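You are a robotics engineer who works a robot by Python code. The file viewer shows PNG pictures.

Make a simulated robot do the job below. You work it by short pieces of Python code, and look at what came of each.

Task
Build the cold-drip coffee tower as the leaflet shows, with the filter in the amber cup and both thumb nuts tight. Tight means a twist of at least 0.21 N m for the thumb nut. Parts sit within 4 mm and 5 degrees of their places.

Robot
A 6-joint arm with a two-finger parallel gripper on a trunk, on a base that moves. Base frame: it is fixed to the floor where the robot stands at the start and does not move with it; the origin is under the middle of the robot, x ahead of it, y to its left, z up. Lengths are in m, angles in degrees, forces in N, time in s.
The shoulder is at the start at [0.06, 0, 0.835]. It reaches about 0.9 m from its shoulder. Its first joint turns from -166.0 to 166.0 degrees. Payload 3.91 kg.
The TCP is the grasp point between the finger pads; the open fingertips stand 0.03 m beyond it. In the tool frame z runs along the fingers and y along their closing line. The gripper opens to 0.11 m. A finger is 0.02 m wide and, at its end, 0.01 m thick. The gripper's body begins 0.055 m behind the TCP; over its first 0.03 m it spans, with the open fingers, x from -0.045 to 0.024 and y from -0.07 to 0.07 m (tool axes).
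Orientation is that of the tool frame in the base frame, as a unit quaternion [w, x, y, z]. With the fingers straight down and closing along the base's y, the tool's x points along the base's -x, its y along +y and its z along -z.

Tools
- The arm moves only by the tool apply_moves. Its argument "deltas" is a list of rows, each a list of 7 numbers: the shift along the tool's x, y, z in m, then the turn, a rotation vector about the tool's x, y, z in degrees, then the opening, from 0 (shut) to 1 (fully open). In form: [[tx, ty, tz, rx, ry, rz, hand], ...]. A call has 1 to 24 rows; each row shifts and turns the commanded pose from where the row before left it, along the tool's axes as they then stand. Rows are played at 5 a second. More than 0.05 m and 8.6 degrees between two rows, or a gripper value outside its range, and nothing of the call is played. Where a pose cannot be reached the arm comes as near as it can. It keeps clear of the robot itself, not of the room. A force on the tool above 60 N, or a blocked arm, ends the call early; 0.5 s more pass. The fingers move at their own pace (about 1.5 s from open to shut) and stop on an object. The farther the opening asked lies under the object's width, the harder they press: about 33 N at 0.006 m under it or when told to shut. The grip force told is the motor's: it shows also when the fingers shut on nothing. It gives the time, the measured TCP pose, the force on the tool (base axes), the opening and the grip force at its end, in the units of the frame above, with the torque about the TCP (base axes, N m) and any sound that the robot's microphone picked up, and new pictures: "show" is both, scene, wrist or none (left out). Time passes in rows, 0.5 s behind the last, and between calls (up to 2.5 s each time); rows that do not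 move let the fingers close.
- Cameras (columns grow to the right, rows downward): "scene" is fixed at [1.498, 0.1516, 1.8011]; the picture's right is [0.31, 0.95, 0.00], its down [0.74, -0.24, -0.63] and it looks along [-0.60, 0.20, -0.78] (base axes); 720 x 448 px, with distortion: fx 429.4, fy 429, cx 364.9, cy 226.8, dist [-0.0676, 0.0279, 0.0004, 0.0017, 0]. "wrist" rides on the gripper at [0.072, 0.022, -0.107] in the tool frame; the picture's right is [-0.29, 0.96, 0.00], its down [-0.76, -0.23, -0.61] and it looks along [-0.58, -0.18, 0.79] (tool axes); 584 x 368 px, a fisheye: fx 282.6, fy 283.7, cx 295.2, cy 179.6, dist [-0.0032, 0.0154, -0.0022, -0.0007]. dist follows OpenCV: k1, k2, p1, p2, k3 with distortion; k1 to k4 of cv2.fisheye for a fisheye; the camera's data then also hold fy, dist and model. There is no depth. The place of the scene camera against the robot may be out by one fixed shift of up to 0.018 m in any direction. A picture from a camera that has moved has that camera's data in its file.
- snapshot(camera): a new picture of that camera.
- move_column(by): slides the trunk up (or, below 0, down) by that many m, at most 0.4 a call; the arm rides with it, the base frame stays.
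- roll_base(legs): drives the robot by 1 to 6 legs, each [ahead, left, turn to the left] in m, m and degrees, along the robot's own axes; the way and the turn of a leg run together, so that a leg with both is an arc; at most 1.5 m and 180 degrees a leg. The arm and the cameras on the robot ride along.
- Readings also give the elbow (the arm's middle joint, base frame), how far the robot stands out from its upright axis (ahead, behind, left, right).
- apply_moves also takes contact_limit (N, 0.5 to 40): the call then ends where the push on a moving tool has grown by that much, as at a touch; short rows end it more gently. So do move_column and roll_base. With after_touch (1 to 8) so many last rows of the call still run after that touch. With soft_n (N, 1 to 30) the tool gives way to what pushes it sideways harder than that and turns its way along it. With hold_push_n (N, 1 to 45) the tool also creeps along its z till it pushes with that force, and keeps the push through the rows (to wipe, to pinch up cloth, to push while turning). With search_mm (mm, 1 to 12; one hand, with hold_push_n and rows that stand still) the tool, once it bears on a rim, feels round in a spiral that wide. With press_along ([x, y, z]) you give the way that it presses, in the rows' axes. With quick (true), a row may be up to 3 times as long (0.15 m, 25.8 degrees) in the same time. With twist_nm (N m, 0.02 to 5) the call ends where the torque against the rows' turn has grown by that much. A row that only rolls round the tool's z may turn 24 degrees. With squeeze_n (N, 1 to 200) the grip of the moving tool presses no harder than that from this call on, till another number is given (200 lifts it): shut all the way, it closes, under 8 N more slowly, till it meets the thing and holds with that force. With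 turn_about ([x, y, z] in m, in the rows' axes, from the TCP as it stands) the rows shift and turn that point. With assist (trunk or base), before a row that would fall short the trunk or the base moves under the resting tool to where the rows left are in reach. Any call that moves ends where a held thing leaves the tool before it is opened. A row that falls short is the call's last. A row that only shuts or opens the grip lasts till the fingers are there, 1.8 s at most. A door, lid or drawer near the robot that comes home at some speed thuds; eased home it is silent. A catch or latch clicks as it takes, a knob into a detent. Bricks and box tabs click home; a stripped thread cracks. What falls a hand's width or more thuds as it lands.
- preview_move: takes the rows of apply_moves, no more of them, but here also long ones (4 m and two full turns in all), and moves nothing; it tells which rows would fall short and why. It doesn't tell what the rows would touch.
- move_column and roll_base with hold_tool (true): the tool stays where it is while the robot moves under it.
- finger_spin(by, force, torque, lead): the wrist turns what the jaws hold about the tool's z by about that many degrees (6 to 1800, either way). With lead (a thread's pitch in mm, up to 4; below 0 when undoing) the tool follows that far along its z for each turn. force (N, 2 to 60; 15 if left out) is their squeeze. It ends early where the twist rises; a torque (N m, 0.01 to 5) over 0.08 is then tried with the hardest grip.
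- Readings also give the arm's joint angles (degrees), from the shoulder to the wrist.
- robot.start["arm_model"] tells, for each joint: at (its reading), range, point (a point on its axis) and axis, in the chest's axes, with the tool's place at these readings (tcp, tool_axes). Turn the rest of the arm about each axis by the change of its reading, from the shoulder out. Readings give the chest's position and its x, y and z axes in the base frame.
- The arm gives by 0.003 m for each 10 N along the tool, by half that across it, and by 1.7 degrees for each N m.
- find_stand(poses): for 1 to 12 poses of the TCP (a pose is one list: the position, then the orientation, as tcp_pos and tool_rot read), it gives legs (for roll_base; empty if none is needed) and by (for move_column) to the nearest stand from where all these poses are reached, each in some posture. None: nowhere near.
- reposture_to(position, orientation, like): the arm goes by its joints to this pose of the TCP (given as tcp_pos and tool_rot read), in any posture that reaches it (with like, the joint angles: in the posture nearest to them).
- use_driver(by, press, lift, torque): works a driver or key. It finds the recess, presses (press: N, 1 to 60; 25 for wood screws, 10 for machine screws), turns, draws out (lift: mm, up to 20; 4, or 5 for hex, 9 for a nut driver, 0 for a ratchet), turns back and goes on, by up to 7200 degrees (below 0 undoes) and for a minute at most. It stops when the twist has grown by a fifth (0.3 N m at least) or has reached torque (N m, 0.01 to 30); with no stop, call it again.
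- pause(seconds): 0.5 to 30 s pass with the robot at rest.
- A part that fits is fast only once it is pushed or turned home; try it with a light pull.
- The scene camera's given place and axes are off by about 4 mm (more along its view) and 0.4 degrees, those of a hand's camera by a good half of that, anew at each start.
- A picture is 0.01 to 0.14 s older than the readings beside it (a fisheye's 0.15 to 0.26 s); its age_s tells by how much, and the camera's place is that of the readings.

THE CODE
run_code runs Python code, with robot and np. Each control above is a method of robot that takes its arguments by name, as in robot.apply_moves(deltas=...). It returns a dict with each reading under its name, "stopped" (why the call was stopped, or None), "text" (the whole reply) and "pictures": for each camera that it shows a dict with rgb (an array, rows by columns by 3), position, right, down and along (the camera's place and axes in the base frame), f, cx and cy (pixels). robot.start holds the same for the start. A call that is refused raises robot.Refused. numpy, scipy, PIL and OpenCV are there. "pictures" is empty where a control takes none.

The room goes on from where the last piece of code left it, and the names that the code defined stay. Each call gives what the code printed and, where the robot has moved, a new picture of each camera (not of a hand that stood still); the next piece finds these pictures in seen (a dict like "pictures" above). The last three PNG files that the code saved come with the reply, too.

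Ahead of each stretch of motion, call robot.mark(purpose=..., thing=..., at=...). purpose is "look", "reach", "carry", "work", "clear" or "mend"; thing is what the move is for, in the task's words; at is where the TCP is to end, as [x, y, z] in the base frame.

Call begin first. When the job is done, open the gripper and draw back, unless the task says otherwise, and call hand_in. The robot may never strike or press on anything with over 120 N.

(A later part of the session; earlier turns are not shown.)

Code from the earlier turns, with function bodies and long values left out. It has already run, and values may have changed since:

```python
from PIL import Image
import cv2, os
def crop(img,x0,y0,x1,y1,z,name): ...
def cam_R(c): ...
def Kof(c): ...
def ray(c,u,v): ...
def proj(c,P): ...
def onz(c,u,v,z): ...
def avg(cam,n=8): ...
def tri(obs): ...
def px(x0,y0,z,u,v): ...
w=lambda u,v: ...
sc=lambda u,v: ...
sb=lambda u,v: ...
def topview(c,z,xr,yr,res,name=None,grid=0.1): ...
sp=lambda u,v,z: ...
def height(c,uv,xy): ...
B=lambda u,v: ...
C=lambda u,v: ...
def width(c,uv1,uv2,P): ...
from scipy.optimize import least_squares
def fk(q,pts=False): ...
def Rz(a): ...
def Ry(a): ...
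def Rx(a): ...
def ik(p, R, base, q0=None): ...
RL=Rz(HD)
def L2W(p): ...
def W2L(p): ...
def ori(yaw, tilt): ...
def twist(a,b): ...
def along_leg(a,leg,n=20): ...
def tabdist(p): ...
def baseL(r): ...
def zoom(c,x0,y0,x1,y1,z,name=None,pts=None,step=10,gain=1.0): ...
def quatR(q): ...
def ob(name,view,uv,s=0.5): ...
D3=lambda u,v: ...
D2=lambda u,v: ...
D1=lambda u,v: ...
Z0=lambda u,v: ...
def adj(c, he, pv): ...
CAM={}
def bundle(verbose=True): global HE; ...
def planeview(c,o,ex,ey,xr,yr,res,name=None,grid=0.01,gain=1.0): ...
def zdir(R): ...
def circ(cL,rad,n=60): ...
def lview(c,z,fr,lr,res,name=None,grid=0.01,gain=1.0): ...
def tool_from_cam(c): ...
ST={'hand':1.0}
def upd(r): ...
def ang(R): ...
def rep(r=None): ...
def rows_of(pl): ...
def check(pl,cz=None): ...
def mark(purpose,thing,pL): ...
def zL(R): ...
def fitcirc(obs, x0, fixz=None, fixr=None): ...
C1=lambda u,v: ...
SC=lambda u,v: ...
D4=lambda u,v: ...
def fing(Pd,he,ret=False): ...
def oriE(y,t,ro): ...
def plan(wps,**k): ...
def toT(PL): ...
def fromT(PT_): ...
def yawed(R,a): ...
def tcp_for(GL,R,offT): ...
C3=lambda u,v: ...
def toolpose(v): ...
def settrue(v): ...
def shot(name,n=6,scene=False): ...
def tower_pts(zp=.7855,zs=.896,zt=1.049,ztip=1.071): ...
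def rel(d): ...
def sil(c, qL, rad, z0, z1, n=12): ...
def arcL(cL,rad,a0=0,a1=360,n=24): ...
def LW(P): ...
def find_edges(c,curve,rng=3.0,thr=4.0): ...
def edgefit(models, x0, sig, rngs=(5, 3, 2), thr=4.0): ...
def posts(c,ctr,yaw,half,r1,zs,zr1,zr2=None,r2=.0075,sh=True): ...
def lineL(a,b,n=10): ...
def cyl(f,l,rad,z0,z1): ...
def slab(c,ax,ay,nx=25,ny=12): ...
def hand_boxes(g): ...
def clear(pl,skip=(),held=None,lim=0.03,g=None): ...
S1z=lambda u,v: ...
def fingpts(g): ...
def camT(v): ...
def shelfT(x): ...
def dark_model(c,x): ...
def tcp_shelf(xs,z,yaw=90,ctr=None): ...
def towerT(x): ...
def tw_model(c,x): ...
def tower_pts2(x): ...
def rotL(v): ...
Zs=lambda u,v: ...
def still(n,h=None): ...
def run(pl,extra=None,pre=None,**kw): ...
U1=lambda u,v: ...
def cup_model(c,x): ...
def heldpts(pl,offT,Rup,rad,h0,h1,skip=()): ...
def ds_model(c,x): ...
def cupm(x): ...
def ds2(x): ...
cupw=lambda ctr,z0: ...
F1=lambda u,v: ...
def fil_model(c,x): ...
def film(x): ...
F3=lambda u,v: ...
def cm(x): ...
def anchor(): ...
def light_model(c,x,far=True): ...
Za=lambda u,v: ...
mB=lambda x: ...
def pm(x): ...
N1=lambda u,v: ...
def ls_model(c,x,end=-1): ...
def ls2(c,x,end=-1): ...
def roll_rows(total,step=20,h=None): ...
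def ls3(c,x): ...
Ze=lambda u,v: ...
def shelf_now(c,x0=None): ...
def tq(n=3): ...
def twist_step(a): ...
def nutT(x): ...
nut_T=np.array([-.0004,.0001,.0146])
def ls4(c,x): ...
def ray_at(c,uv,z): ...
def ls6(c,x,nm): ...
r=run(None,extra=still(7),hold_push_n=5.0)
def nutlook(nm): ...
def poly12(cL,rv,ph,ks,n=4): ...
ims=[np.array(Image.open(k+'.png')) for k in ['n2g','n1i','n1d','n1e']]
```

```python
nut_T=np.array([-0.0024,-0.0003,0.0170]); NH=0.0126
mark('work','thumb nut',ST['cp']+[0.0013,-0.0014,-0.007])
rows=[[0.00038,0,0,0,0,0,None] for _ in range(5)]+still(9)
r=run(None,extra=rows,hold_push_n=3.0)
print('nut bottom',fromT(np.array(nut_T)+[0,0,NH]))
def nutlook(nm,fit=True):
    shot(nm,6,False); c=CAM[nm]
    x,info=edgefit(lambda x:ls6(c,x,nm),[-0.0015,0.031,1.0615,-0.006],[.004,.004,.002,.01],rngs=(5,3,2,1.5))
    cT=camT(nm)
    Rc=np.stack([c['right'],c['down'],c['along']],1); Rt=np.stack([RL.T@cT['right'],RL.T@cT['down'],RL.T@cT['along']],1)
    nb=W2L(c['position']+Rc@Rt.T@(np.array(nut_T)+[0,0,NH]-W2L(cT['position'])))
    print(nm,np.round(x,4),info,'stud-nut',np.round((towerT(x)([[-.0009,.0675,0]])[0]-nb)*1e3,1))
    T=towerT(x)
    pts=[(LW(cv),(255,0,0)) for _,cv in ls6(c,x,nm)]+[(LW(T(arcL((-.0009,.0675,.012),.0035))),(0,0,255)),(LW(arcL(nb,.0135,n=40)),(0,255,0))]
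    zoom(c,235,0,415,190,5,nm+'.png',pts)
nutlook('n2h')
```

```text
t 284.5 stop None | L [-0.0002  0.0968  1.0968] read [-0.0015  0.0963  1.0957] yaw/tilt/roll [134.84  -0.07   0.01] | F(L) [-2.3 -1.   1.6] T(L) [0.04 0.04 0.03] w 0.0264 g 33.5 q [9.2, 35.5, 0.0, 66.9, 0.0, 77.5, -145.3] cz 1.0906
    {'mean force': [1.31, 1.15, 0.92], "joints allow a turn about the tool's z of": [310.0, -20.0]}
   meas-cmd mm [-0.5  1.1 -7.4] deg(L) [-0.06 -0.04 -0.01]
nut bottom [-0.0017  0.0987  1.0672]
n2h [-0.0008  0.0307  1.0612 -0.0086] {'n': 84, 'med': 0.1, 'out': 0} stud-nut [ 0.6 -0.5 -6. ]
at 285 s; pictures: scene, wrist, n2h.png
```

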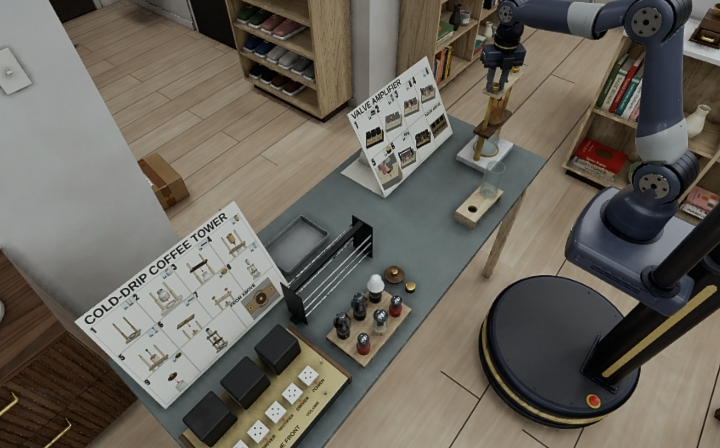

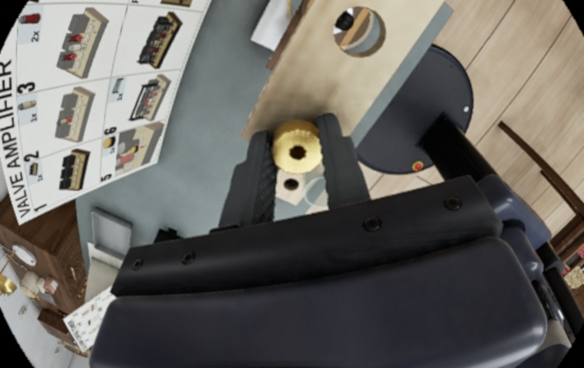

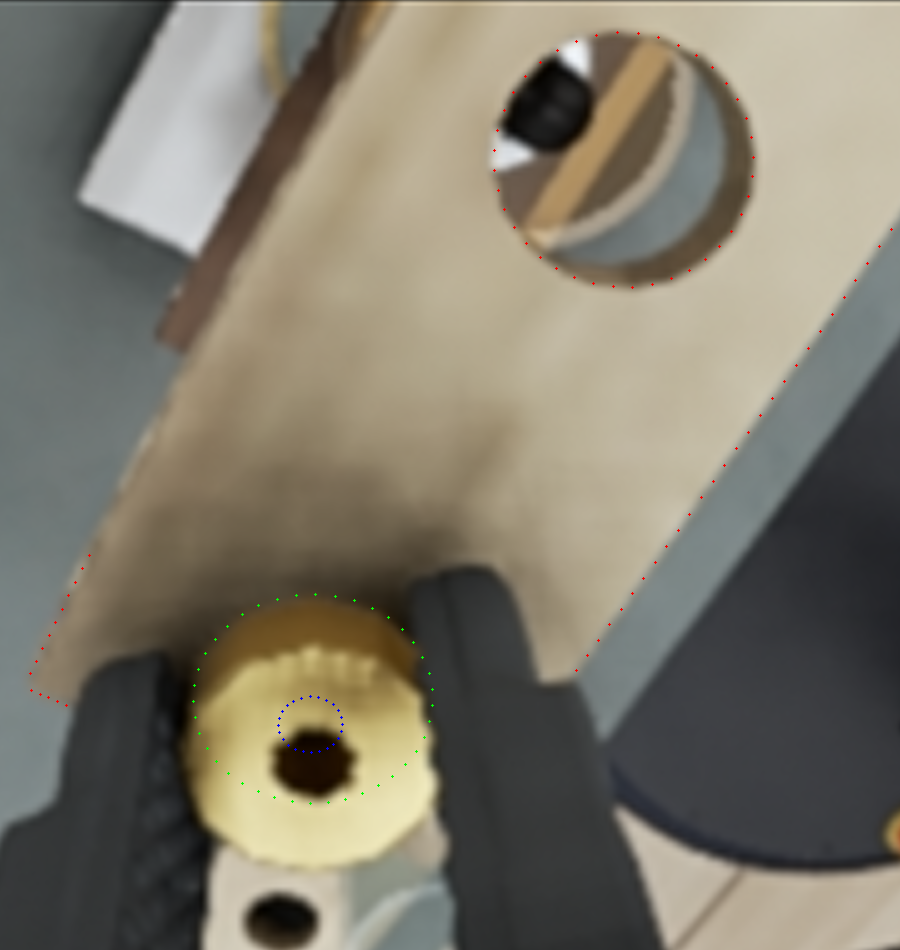

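```python
anchor(); 
mark('work','thumb nut',ST['cp']+[0,0,-0.001])
piv=[-0.0019,-0.0001,0.02]
r=run(None,extra=roll_rows(140,22),hold_push_n=3.5,twist_nm=0.18,turn_about=piv)
FL=RL.T@np.array(r['force']); FT=np.array(r['force'])@ST['R']; print('F tool',np.round(FT,1))
if r['stopped'] is None and np.hypot(*FL[:2])<5:
    r=run(None,extra=roll_rows(165,22),hold_push_n=3.5,twist_nm=0.18,turn_about=piv)
    FT=np.array(r['force'])@ST['R']; print('F tool',np.round(FT,1))
shot('n2i',6,False)
_=zoom(CAM['n2i'],260,100,335,180,10,'a.png')
```

```text
t 286.5 stop None | L [-0.003   0.0973  1.0961] read [-0.0036  0.097   1.0964] yaw/tilt/roll [-5.18  0.15 -0.11] | F(L) [ 2.9 -2.8  3.6] T(L) [0.05 0.04 0.01] w 0.0264 g 32.8 q [9.2, 35.0, 0.0, 67.7, 0.0, 77.1, -5.2] cz 1.0907
    {"joints allow a turn about the tool's z of": [170.0, -160.0]}
   meas-cmd mm [-2.8  0.5 -0.7] deg(L) [-0.12 -0.14 -0.03]
F tool [-3.2 -2.5 -3.6]
t 288.8 stop None | L [-0.0001  0.0976  1.0964] read [-0.0016  0.0964  1.0963] yaw/tilt/roll [-170.45    0.51    0.05] | F(L) [-4.  -3.   2.3] T(L) [-0.04  0.11  0.03] w 0.0264 g 33.2 q [9.0, 35.8, 0.0, 66.6, -0.2, 77.9, 160.1] cz 1.0907
    {"joints allow a turn about the tool's z of": [10.0, -330.0]}
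   meas-cmd mm [ 0.2  0.8 -0.4] deg(L) [-0.13  0.49 -0.3 ]
F tool [-4.5  2.3 -2.3]
at 289 s; pictures: scene, wrist, a.png
```

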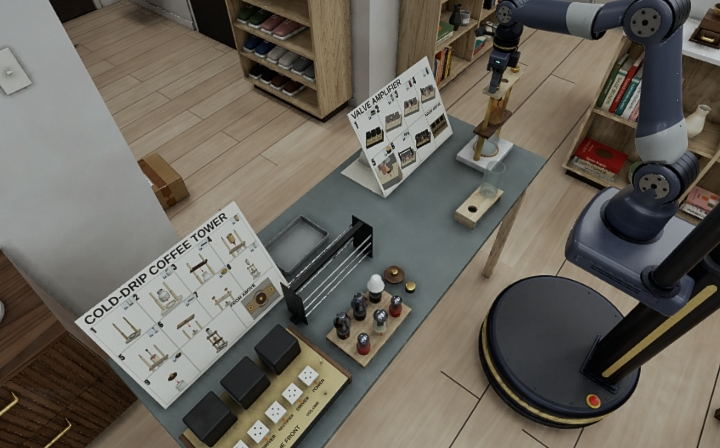

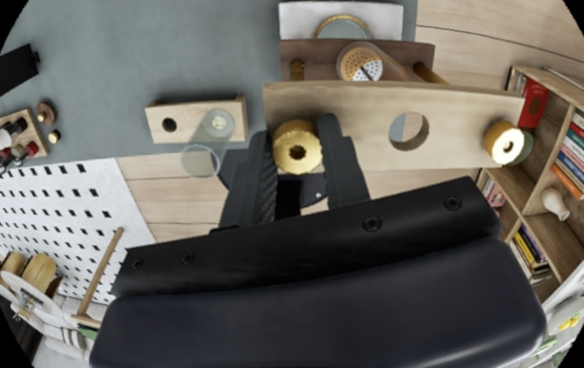

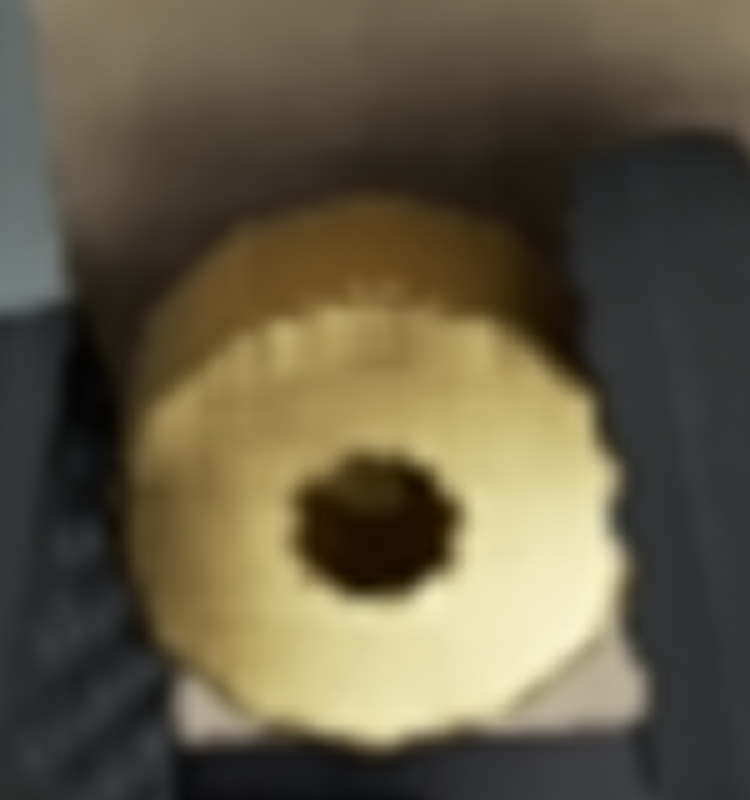

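```python
def back(shiftL=(0,0,0),deg=300,sq=12):
    R=RL.T@ST['R']; s=np.array(shiftL,float)@R
    rows=[[0,0,0,0,0,0,0.34],[float(s[0]),float(s[1]),float(s[2]),0,0,-8.0,0.34]]
    rem=deg-8; n=int(np.ceil((rem-10)/24)); rows+=[[0,0,0,0,0,-(rem-10)/n,0.34] for _ in range(n)]+[[0,0,0,0,0,-10,0.34]]+[[0,0,0,0,0,0,0.0]]+still(2)
    r=run(None,extra=rows,squeeze_n=sq)
    print('  mean F tool',np.round(np.array(r['mean force'])@ST['R'],1) if 'mean force' in r else None)
    return r
def fwd(deg=300,step=22,tw=0.12,lead=0.00125):
    rows=roll_rows(deg,step)
    for w in rows: w[2]=w[5]/360*lead
    try: r=run(None,extra=rows,twist_nm=tw)
    except robot.Refused as e:
        print('refused',e); r=run(None,extra=roll_rows(deg,step),twist_nm=tw)
    print('  F tool',np.round(np.array(r['force'])@ST['R'],1))
    return r
mark('work','thumb nut',[-0.0017,0.0973,1.096])
r=back((-0.0020,-0.0010,0.0005))
shot('n2j',6,False)
r=fwd()
shot('n2k',6,False)
Image.fromarray(np.hstack([zoom(CAM[k],260,100,335,180,8) for k in('n2j','n2k')])).save('a.png')
```

```text
t 294.8 stop None | L [-0.0012  0.0977  1.096 ] read [-0.0021  0.0967  1.0957] yaw/tilt/roll [130.23  -0.32   0.2 ] | F(L) [-2.5 -1.3  1.7] T(L) [ 0.   -0.01  0.03] w 0.0267 g 10.1 q [9.0, 35.4, 0.0, 67.4, -0.4, 77.1, -140.4] cz 1.0907
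    {'mean force': [1.76, 1.95, 1.39], "joints allow a turn about the tool's z of": [310.0, -30.0]}
   meas-cmd mm [ 1.   1.9 -1.3] deg(L) [-0.37 -0.05  0.38]
  mean F tool [-1.1  2.4 -1.4]
t 298.3 stop None | L [-0.0027  0.0969  1.0953] read [-0.0016  0.0965  1.0946] yaw/tilt/roll [-170.24   -0.02   -0.06] | F(L) [ 2.  -1.3  2.3] T(L) [0.   0.   0.06] w 0.0267 g 9.5 q [9.2, 35.4, 0.0, 67.5, 0.1, 77.0, 159.7] cz 1.0907
    {"joints allow a turn about the tool's z of": [10.0, -330.0]}
   meas-cmd mm [-0.5  1.1 -0.9] deg(L) [ 0.06 -0.01 -0.09]
  F tool [ 1.7  1.6 -2.3]
at 298 s; pictures: scene, wrist, a.png
```

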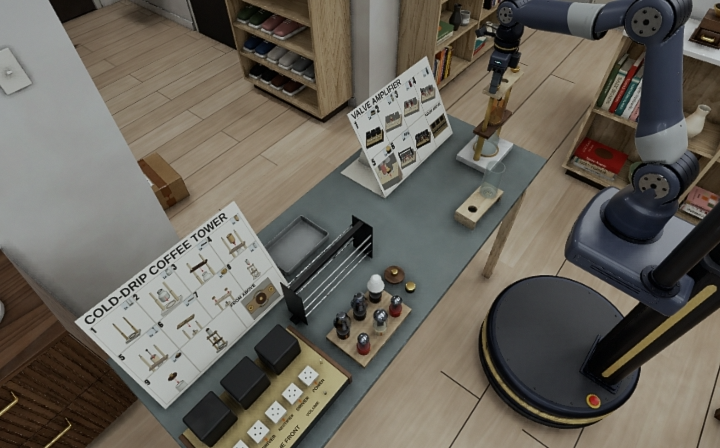

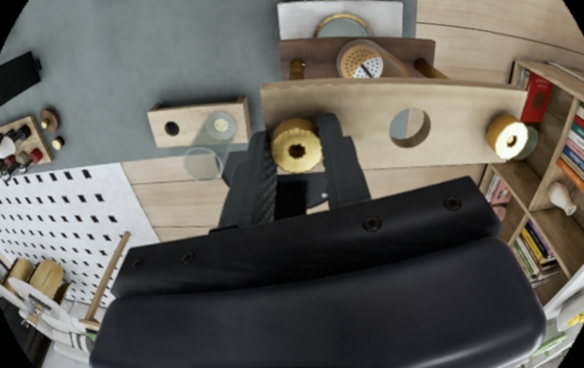

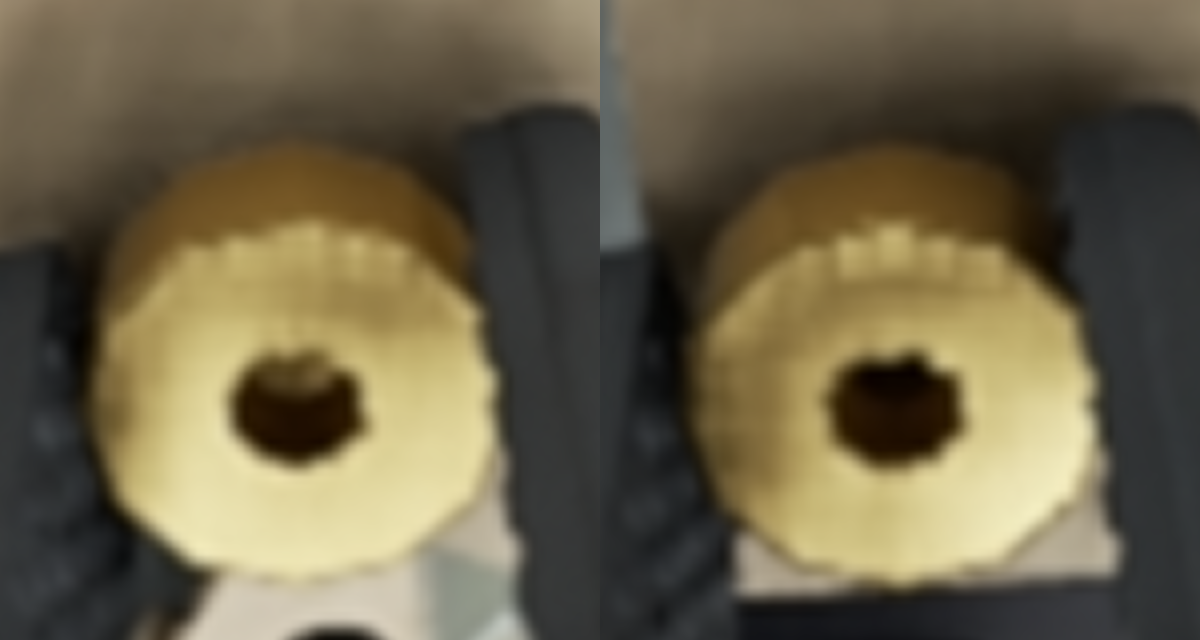

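```python
def ls7(c,x):
    T=towerT(x)
    return [(c,T(arcL((0,0,0),.0134,n=40))),(c,T(lineL((-.028,-.03,0),(-.028,.035,0),24))),(c,T(lineL((-.028,.062,0),(-.028,.078,0),8))),(c,T(lineL((.028,-.08,-.0105),(.028,.08,-.0105),30))),(c,T(lineL((.027,.085,0),(.012,.085,0),8)))]
def nut_h(nm,mod,show=None):
    c=CAM[nm]
    x,info=edgefit(lambda x:mod(c,x),[-0.0015,0.030,1.061,-0.006],[.004,.004,.002,.01],rngs=(5,3,2,1.5))
    T=towerT(x); ct=camT(nm)
    def m2(y): return [(ct,arcL(y[:3],y[4],n=20))]+[(ct,cv) for cv in poly12(y[:3],.014,y[3]*1e3,[4,5,6,7,-1,0,-2])]
    y,i2=edgefit(m2,[-.004,-.0008,0.021,0.015,.0043],[.003,.001,.002,.01,.0003],rngs=(4,2.5,1.5))
    uv=proj(ct,LW(y[None,:3]))[0]
    s=least_squares(lambda p: proj(c,LW(T([[p[0] if False else -0.0005,.0677,p[0]]])))[0]-uv,[0.018],x_scale=1e-3)
    print(nm,np.round(x,4),info,'uv',np.round(uv,2),'top over shelf mm',np.round(s.x*1e3,2),'res',np.round(s.fun,2),'phase',round(y[3]*1e3,1))
    if show: zoom(c,230,60,560,200,4,show,[(LW(cv),(255,0,0)) for _,cv in mod(c,x)])
    return s.x[0]
for nm in ['n2h','n2j']: nut_h(nm,lambda c,x:ls6(c,x,'x'))
nut_h('n2i',ls7,'a.png'); nut_h('n2k',ls7,'b.png')
Image.fromarray(np.hstack([zoom(CAM[k],283,137,311,165,16,gain=3.0) for k in('n2h','n2i','n2j','n2k')])).save('c.png')
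```

```text
n2h [-0.0008  0.0307  1.0612 -0.0086] {'n': 84, 'med': 0.1, 'out': 0} uv [297.33 152.23] top over shelf mm [19.93] res [-1.47  0.01] phase 14.8
n2j [-0.0012  0.0307  1.0616 -0.0121] {'n': 78, 'med': 0.11, 'out': 2} uv [296.6  150.63] top over shelf mm [18.98] res [-1.25  0.01] phase 14.1
n2i [-0.      0.028   1.0642 -0.0039] {'n': 50, 'med': 0.45, 'out': 13} uv [297.11 152.45] top over shelf mm [19.52] res [ 3.23 -0.11] phase 16.0
n2k [-0.0055  0.0295  1.062  -0.0478] {'n': 107, 'med': 0.18, 'out': 0} uv [296.47 150.96] top over shelf mm [18.87] res [-0.4  0. ] phase 15.6
at 298 s; pictures: a.png, b.png, c.png
```

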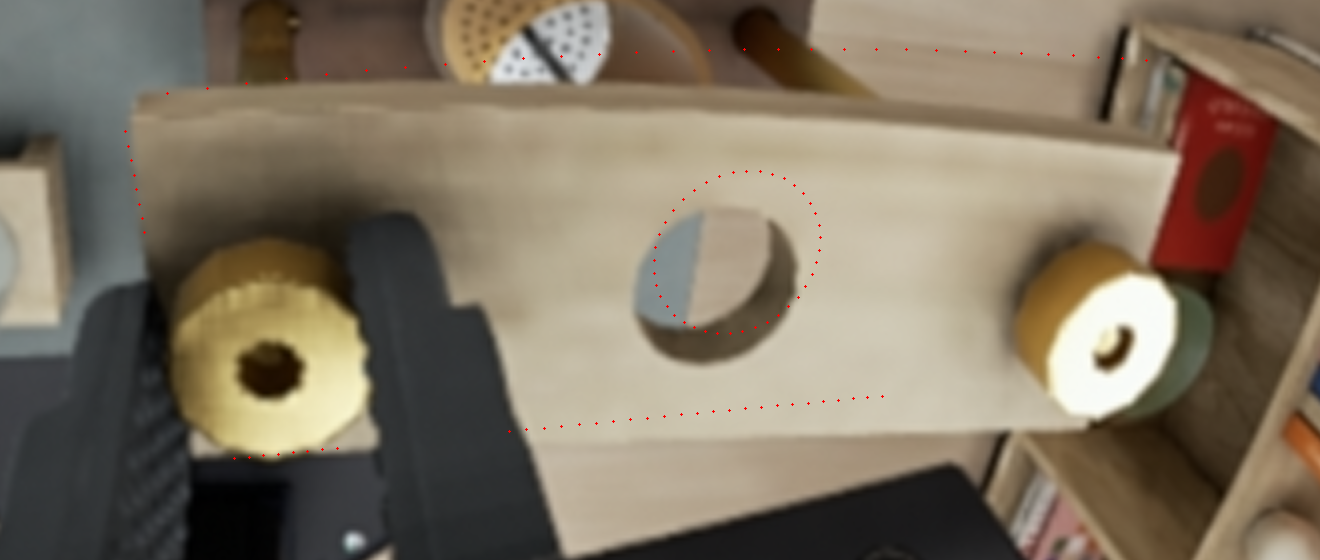

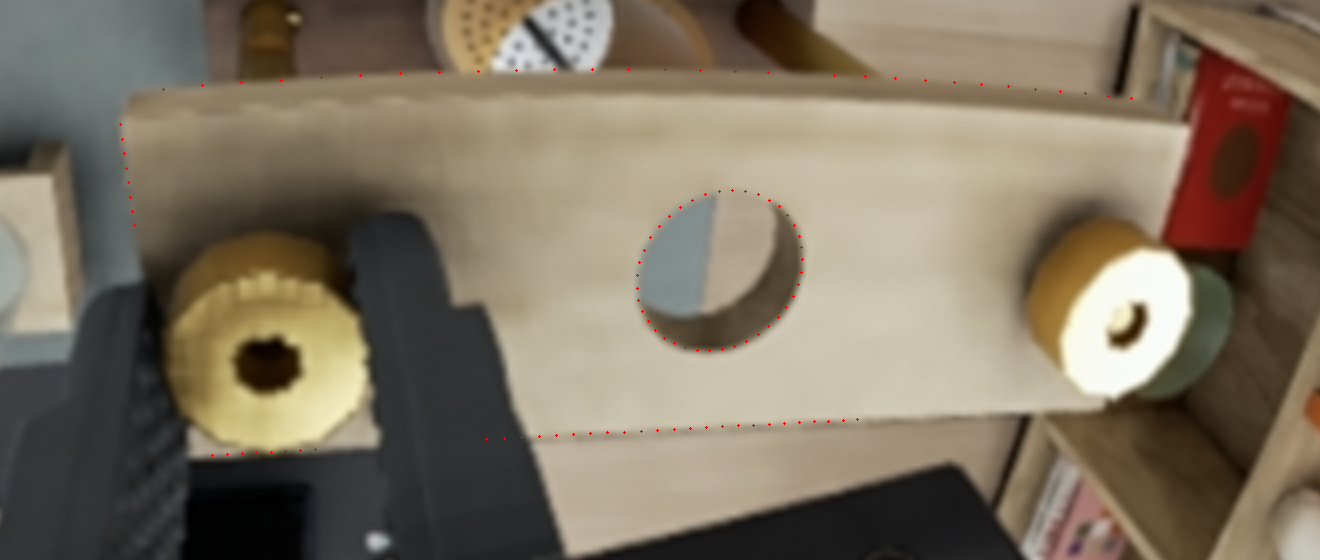

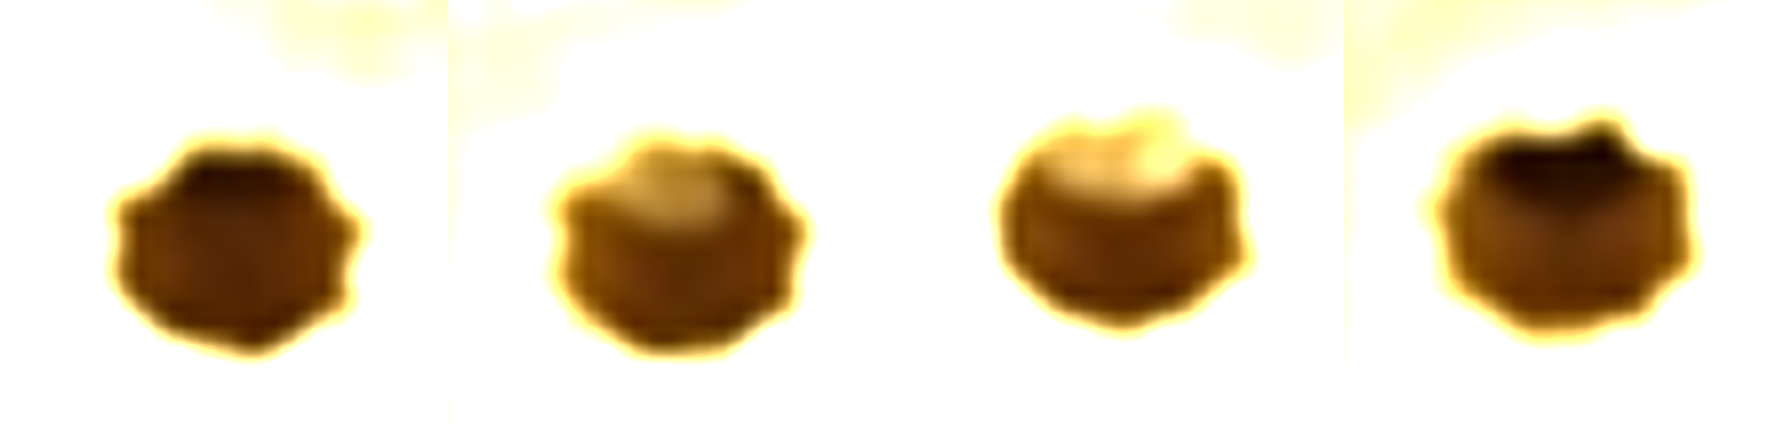

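```python
mark('work','thumb nut',[-0.0017,0.0970,1.0945])
for i,k in enumerate(['n2l','n2m']):
    r=back((0,-0.0003 if i==0 else 0,0.0008))
    shot(k,4,False); nut_h(k,lambda c,x:ls6(c,x,'x'))
    r=fwd()
    if r['stopped']: break
shot('n2n',4,False)
Image.fromarray(np.hstack([zoom(CAM[k],260,100,335,180,7) for k in('n2l','n2m','n2n') if k in CAM])).save('a.png')
```

```text
t 304.0 stop None | L [-0.0021  0.0959  1.0957] read [-0.0025  0.097   1.0949] yaw/tilt/roll [129.98  -0.4    0.26] | F(L) [ 1.1 -0.9  1.5] T(L) [ 0.03 -0.03 -0.02] w 0.0267 g 9.8 q [9.0, 35.3, 0.0, 67.6, -0.5, 76.9, -140.1] cz 1.0907
    {'mean force': [-0.69, -0.37, 1.64], "joints allow a turn about the tool's z of": [310.0, -30.0]}
   meas-cmd mm [ 0.1  0.4 -1.3] deg(L) [-0.48 -0.06  0.13]
  mean F tool [ 0.6 -0.5 -1.6]
n2l [-0.0021  0.029   1.0614 -0.0098] {'n': 78, 'med': 0.12, 'out': 2} uv [296.71 150.23] top over shelf mm [18.04] res [-1.21  0.01] phase 13.6
t 307.4 stop None | L [-0.0034  0.0981  1.094 ] read [-0.0011  0.0959  1.0932] yaw/tilt/roll [-169.84   -0.08   -0.08] | F(L) [-0.7  1.7  1.4] T(L) [ 0.07 -0.04  0.  ] w 0.0267 g 9.7 q [9.3, 35.5, 0.0, 67.6, 0.1, 76.9, 159.4] cz 1.0907
    {"joints allow a turn about the tool's z of": [10.0, -330.0]}
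   meas-cmd mm [-1.2  2.6 -2. ] deg(L) [ 0.1  -0.07  0.31]
  F tool [-0.4 -1.8 -1.4]
t 312.6 stop None | L [-0.001   0.0974  1.0945] read [-0.002   0.096   1.0947] yaw/tilt/roll [130.19  -0.26  -0.02] | F(L) [ 2.6 -2.2  2.3] T(L) [ 0.03  0.01 -0.01] w 0.0267 g 9.9 q [9.1, 35.3, 0.0, 67.6, -0.1, 76.9, -140.6] cz 1.0907
    {'mean force': [-2.19, 0.09, 1.88], "joints allow a turn about the tool's z of": [310.0, -30.0]}
   meas-cmd mm [ 1.3  1.9 -2.3] deg(L) [-0.19 -0.18  0.34]
  mean F tool [ 2.1 -0.5 -1.9]
n2m [-0.001   0.0306  1.0609 -0.0103] {'n': 78, 'med': 0.1, 'out': 2} uv [296.62 149.82] top over shelf mm [16.78] res [-1.1  0. ] phase 12.5
t 316.0 stop None | L [-0.0011  0.0971  1.0939] read [-0.0025  0.0965  1.0942] yaw/tilt/roll [-169.87    0.01   -0.05] | F(L) [-0.4  0.7  1.6] T(L) [0.01 0.02 0.05] w 0.0267 g 10.2 q [9.2, 35.5, 0.0, 67.5, 0.0, 76.9, 159.4] cz 1.0907
    {"joints allow a turn about the tool's z of": [10.0, -330.0]}
   meas-cmd mm [ 1.2  1.6 -1.8] deg(L) [0.05 0.01 0.28]
  F tool [-0.2 -0.8 -1.6]
at 316 s; pictures: scene, wrist, a.png
```

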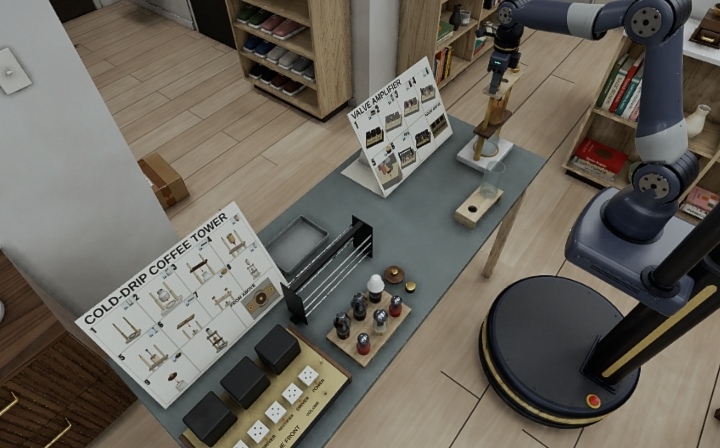

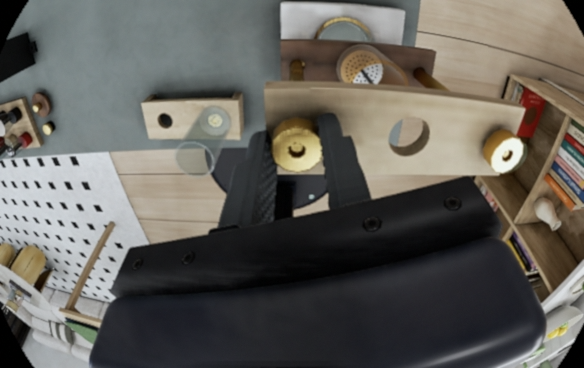

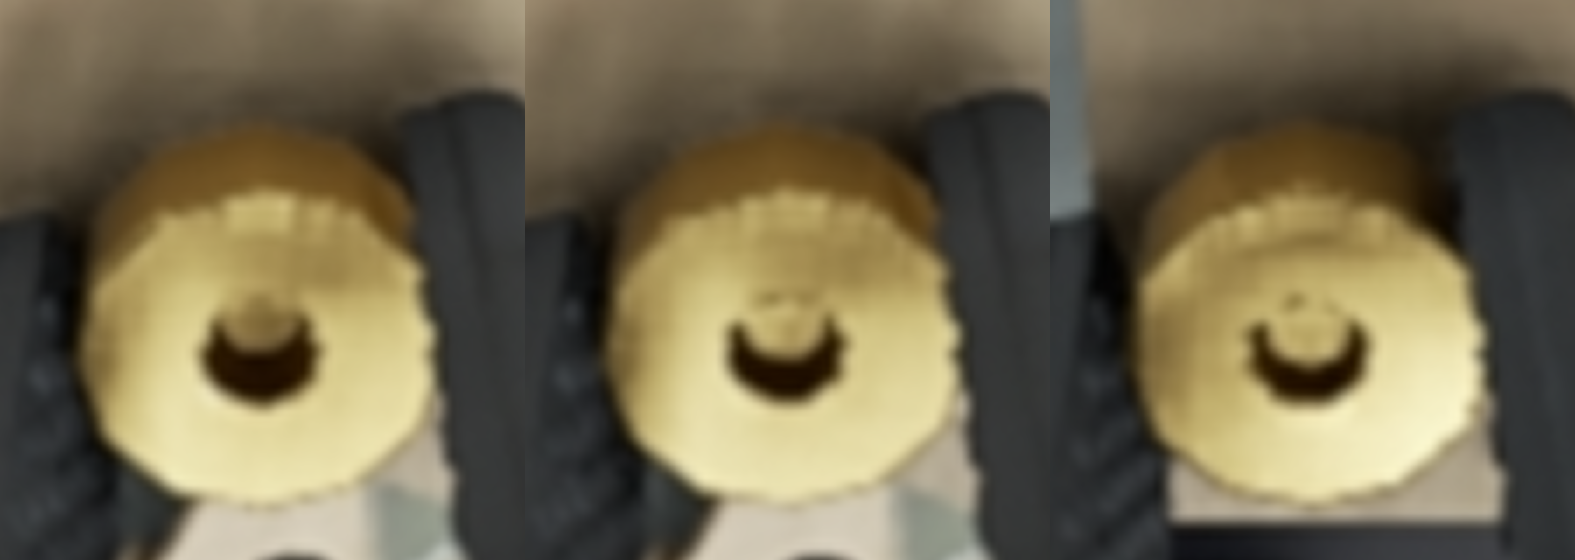

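```python
mark('work','thumb nut',[-0.0017,0.0970,1.094])
r=back((0,0,0.0012))
shot('n2o',4,False); nut_h('n2o',lambda c,x:ls6(c,x,'x'))
r=fwd(276,12,tw=0.12)
shot('n2p',4,False)
Image.fromarray(np.hstack([zoom(CAM[k],260,100,335,180,7) for k in('n2o','n2p') if k in CAM])).save('a.png')
```

```text
t 321.3 stop None | L [-0.0016  0.097   1.0946] read [-0.0023  0.0964  1.0946] yaw/tilt/roll [130.19   0.04   0.21] | F(L) [ 1.3 -1.3  1. ] T(L) [ 0.   -0.01  0.02] w 0.0267 g 9.8 q [9.1, 35.5, 0.0, 67.4, -0.1, 77.2, -140.5] cz 1.0907
    {'mean force': [-1.57, 0.36, -0.16], "joints allow a turn about the tool's z of": [310.0, -30.0]}
   meas-cmd mm [ 0.6  1.5 -2.4] deg(L) [-0.1   0.19  0.34]
  mean F tool [ 1.6 -0.1  0.2]
n2o [-0.0017  0.0304  1.0617 -0.0079] {'n': 78, 'med': 0.15, 'out': 3} uv [296.78 149.88] top over shelf mm [15.92] res [-1.15  0.01] phase 12.3
t 326.2 stop stopped in row 23: the torque grew by the amount asked; the commanded pose is now the measured one | L [-0.0032  0.0958  1.0931] read [-0.0027  0.0963  1.0944] yaw/tilt/roll [-115.29   -0.06   -0.02] | F(L) [-0.7 -0.1  0.9] T(L) [-0.01  0.03 -0.14] w 0.0267 g 10.0 q [9.3, 35.5, 0.0, 67.6, 0.2, 76.9, 104.6] cz 1.0908
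    {"joints allow a turn about the tool's z of": [60.0, -270.0], 'stopped in row 23': 'the torque grew by the amount asked; the commanded pose is now the measured one'}
   meas-cmd mm [0. 0. 0.] deg(L) [ 0.06 -0.02 30.86]
  F tool [-0.4 -0.6 -0.9]
at 326 s; pictures: scene, wrist, a.png
```

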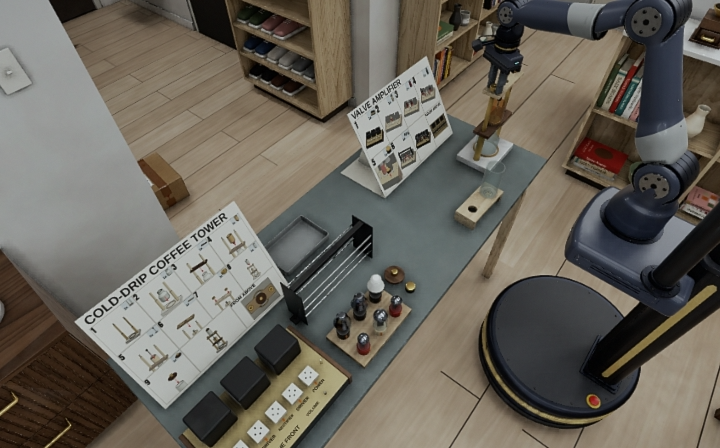

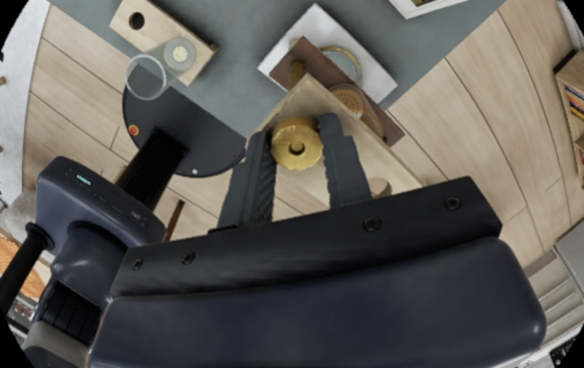

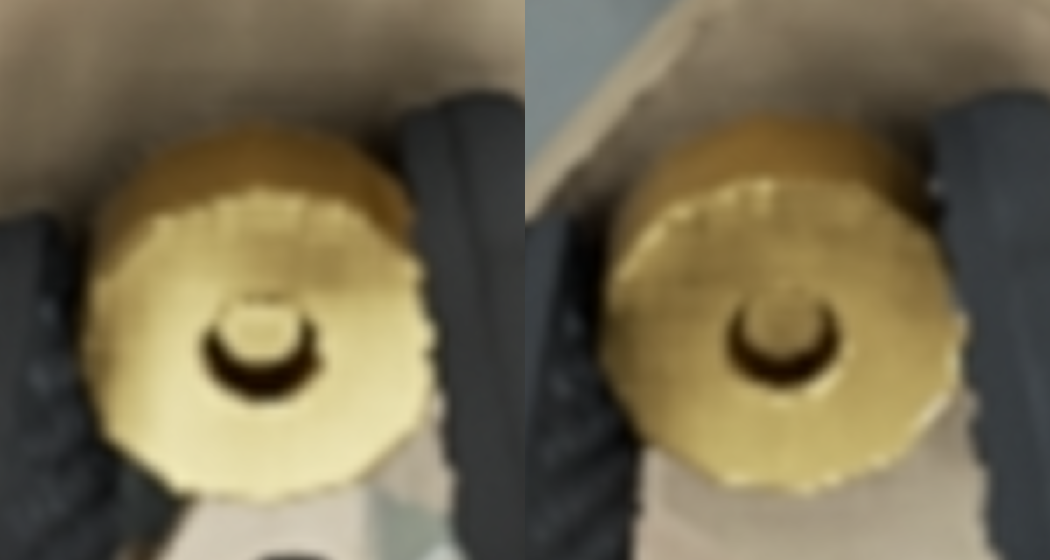

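```python
def phase(nm,show=None):
    ct=camT(nm); best=None
    def m2(y): return [(ct,arcL(y[:3],y[4],n=20))]+[(ct,cv) for cv in poly12(y[:3],.014,y[3]*1e3,[4,5,6,7,-1,0,-2,1])]
    for ph in (0.0,0.007,0.015,0.022):
        y,i2=edgefit(m2,[-.003,-.0008,0.021,ph,.0043],[.003,.001,.002,.02,.0003],rngs=(4,2.5,1.5))
        print(np.round(y,4),i2)
        if best is None or i2['med']<best[1]['med']: best=(y,i2)
    if show: zoom(ct,260,100,335,180,10,show,[(LW(cv),(255,0,0)) for _,cv in m2(best[0])])
    return best[0]
y=phase('n2p','a.png')
print(ST['r']['ft_torque'])
```

```text
[0.0001 0.     0.0169 0.0076 0.0042] {'n': 51, 'med': 0.16, 'out': 1}
[ 0.     -0.      0.0171  0.0087  0.0043] {'n': 51, 'med': 0.12, 'out': 1}
[ 0.     -0.      0.0171  0.0093  0.0042] {'n': 51, 'med': 0.11, 'out': 1}
[-0.0002 -0.0002  0.0176  0.0272  0.0043] {'n': 51, 'med': 0.23, 'out': 1}
[0.03, -0.02, -0.14]
at 326 s; pictures: a.png
```

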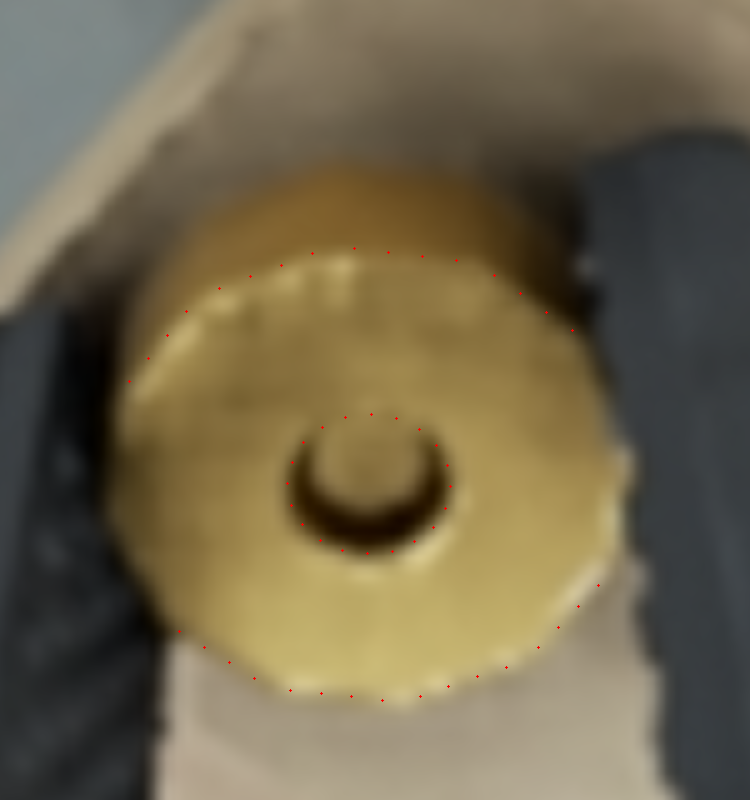

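```python
ST['cR']=ST['R'].copy(); anchor()
mark('work','thumb nut',ST['cp'])
r=run(None,extra=still(3,0.0),squeeze_n=200)
t0=r['ft_torque'][2]; print('torque',r['ft_torque'])
shot('n2q',4,False)
r=run(None,extra=[[0,0,0,0,0,1.0,0.0] for _ in range(20)],twist_nm=float(max(0.05,0.30-t0)))
print('torque',r['ft_torque'])
shot('n2r',4,False)
Image.fromarray(np.hstack([zoom(CAM[k],260,100,335,180,7) for k in('n2q','n2r') if k in CAM])).save('a.png')
```

```text
t 327.0 stop None | L [-0.0021  0.0967  1.0937] read [-0.0028  0.0963  1.0944] yaw/tilt/roll [-115.03   -0.06   -0.04] | F(L) [-0.4  0.9  1.3] T(L) [ 0.03 -0.03  0.05] w 0.0264 g 31.2 q [9.3, 35.4, 0.0, 67.6, 0.1, 76.8, 104.4] cz 1.0907
    {'mean force': [0.23, -0.42, 1.23], "joints allow a turn about the tool's z of": [60.0, -270.0]}
   meas-cmd mm [1.1 0.9 0.6] deg(L) [0.01 0.01 0.26]
torque [-0.04, 0.01, 0.05]
t 329.9 stop stopped in row 8: the torque grew by the amount asked; the commanded pose is now the measured one | L [-0.0026  0.0975  1.0938] read [-0.0025  0.0967  1.0944] yaw/tilt/roll [-121.27    0.3     0.02] | F(L) [0.7 0.4 0.5] T(L) [ 0.06  0.08 -0.08] w 0.0264 g 31.6 q [9.1, 35.5, 0.0, 67.6, -0.3, 77.0, 111.0] cz 1.0906
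    {"joints allow a turn about the tool's z of": [60.0, -280.0], 'stopped in row 8': 'the torque grew by the amount asked; the commanded pose is now the measured one'}
   meas-cmd mm [0. 0. 0.] deg(L) [-0.31  0.17 14.02]
torque [0.0, -0.1, -0.08]
at 330 s; pictures: scene, wrist, a.png
```

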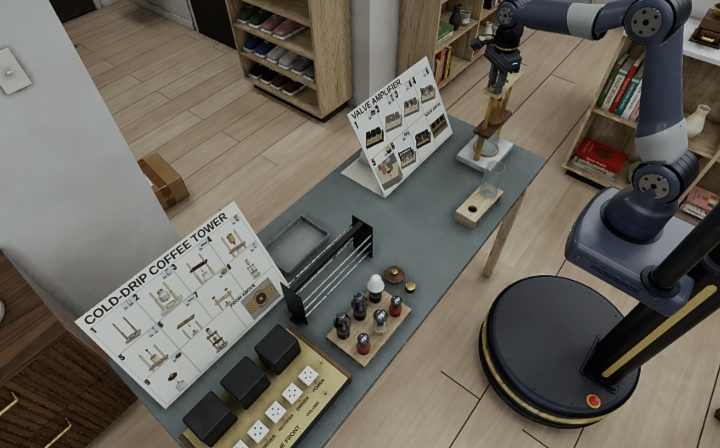

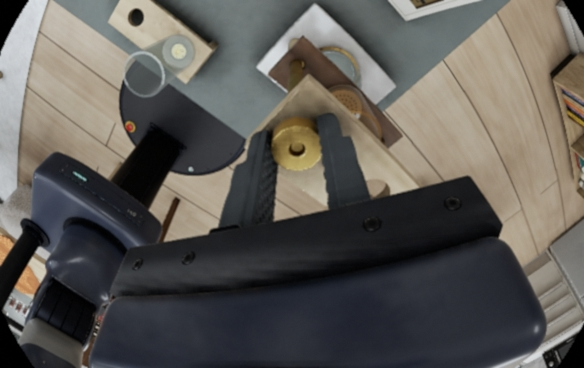

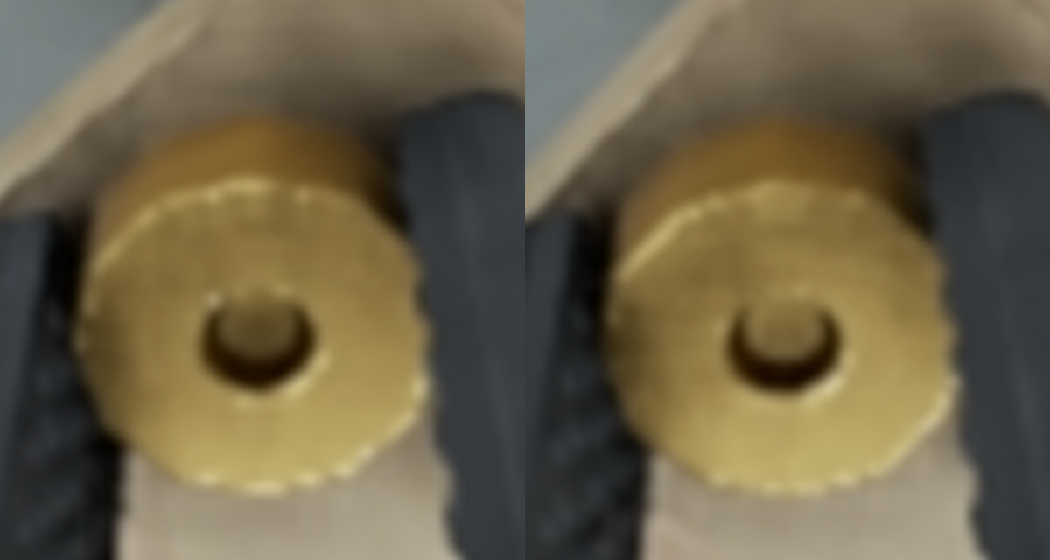

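```python
mark('work','thumb nut',ST['cp'])
n=0; log=[]
for i in range(8):
    r=robot.apply_moves(deltas=[[0,0,0,0,0,1.0 if i==0 else 0.6,0.0]],show='none'); upd(r)
    t=r['ft_torque'][2]; log.append((r['joint angles'][6],t,r['gripper_width']))
    if t>=0.30: n+=1
    if n>=2 or t>0.38: break
print(log); rep()
shot('n2s',4,True)
_=zoom(CAM['n2s'],260,100,335,180,7,'a.png')
```

```text
[(111.1, 0.19, 0.0264), (111.8, 0.3, 0.0264), (112.4, 0.31, 0.0264)]
t 331.3 stop None | L [-0.0024  0.0983  1.0941] read [-0.0025  0.0967  1.0944] yaw/tilt/roll [-122.64    0.43   -0.07] | F(L) [-0.6  1.5  2.3] T(L) [0.07 0.11 0.31] w 0.0264 g 31.5 q [9.1, 35.6, 0.0, 67.4, -0.3, 77.1, 112.4] cz 1.0907
    {"joints allow a turn about the tool's z of": [60.0, -280.0]}
at 331 s; pictures: scene, wrist, a.png
```

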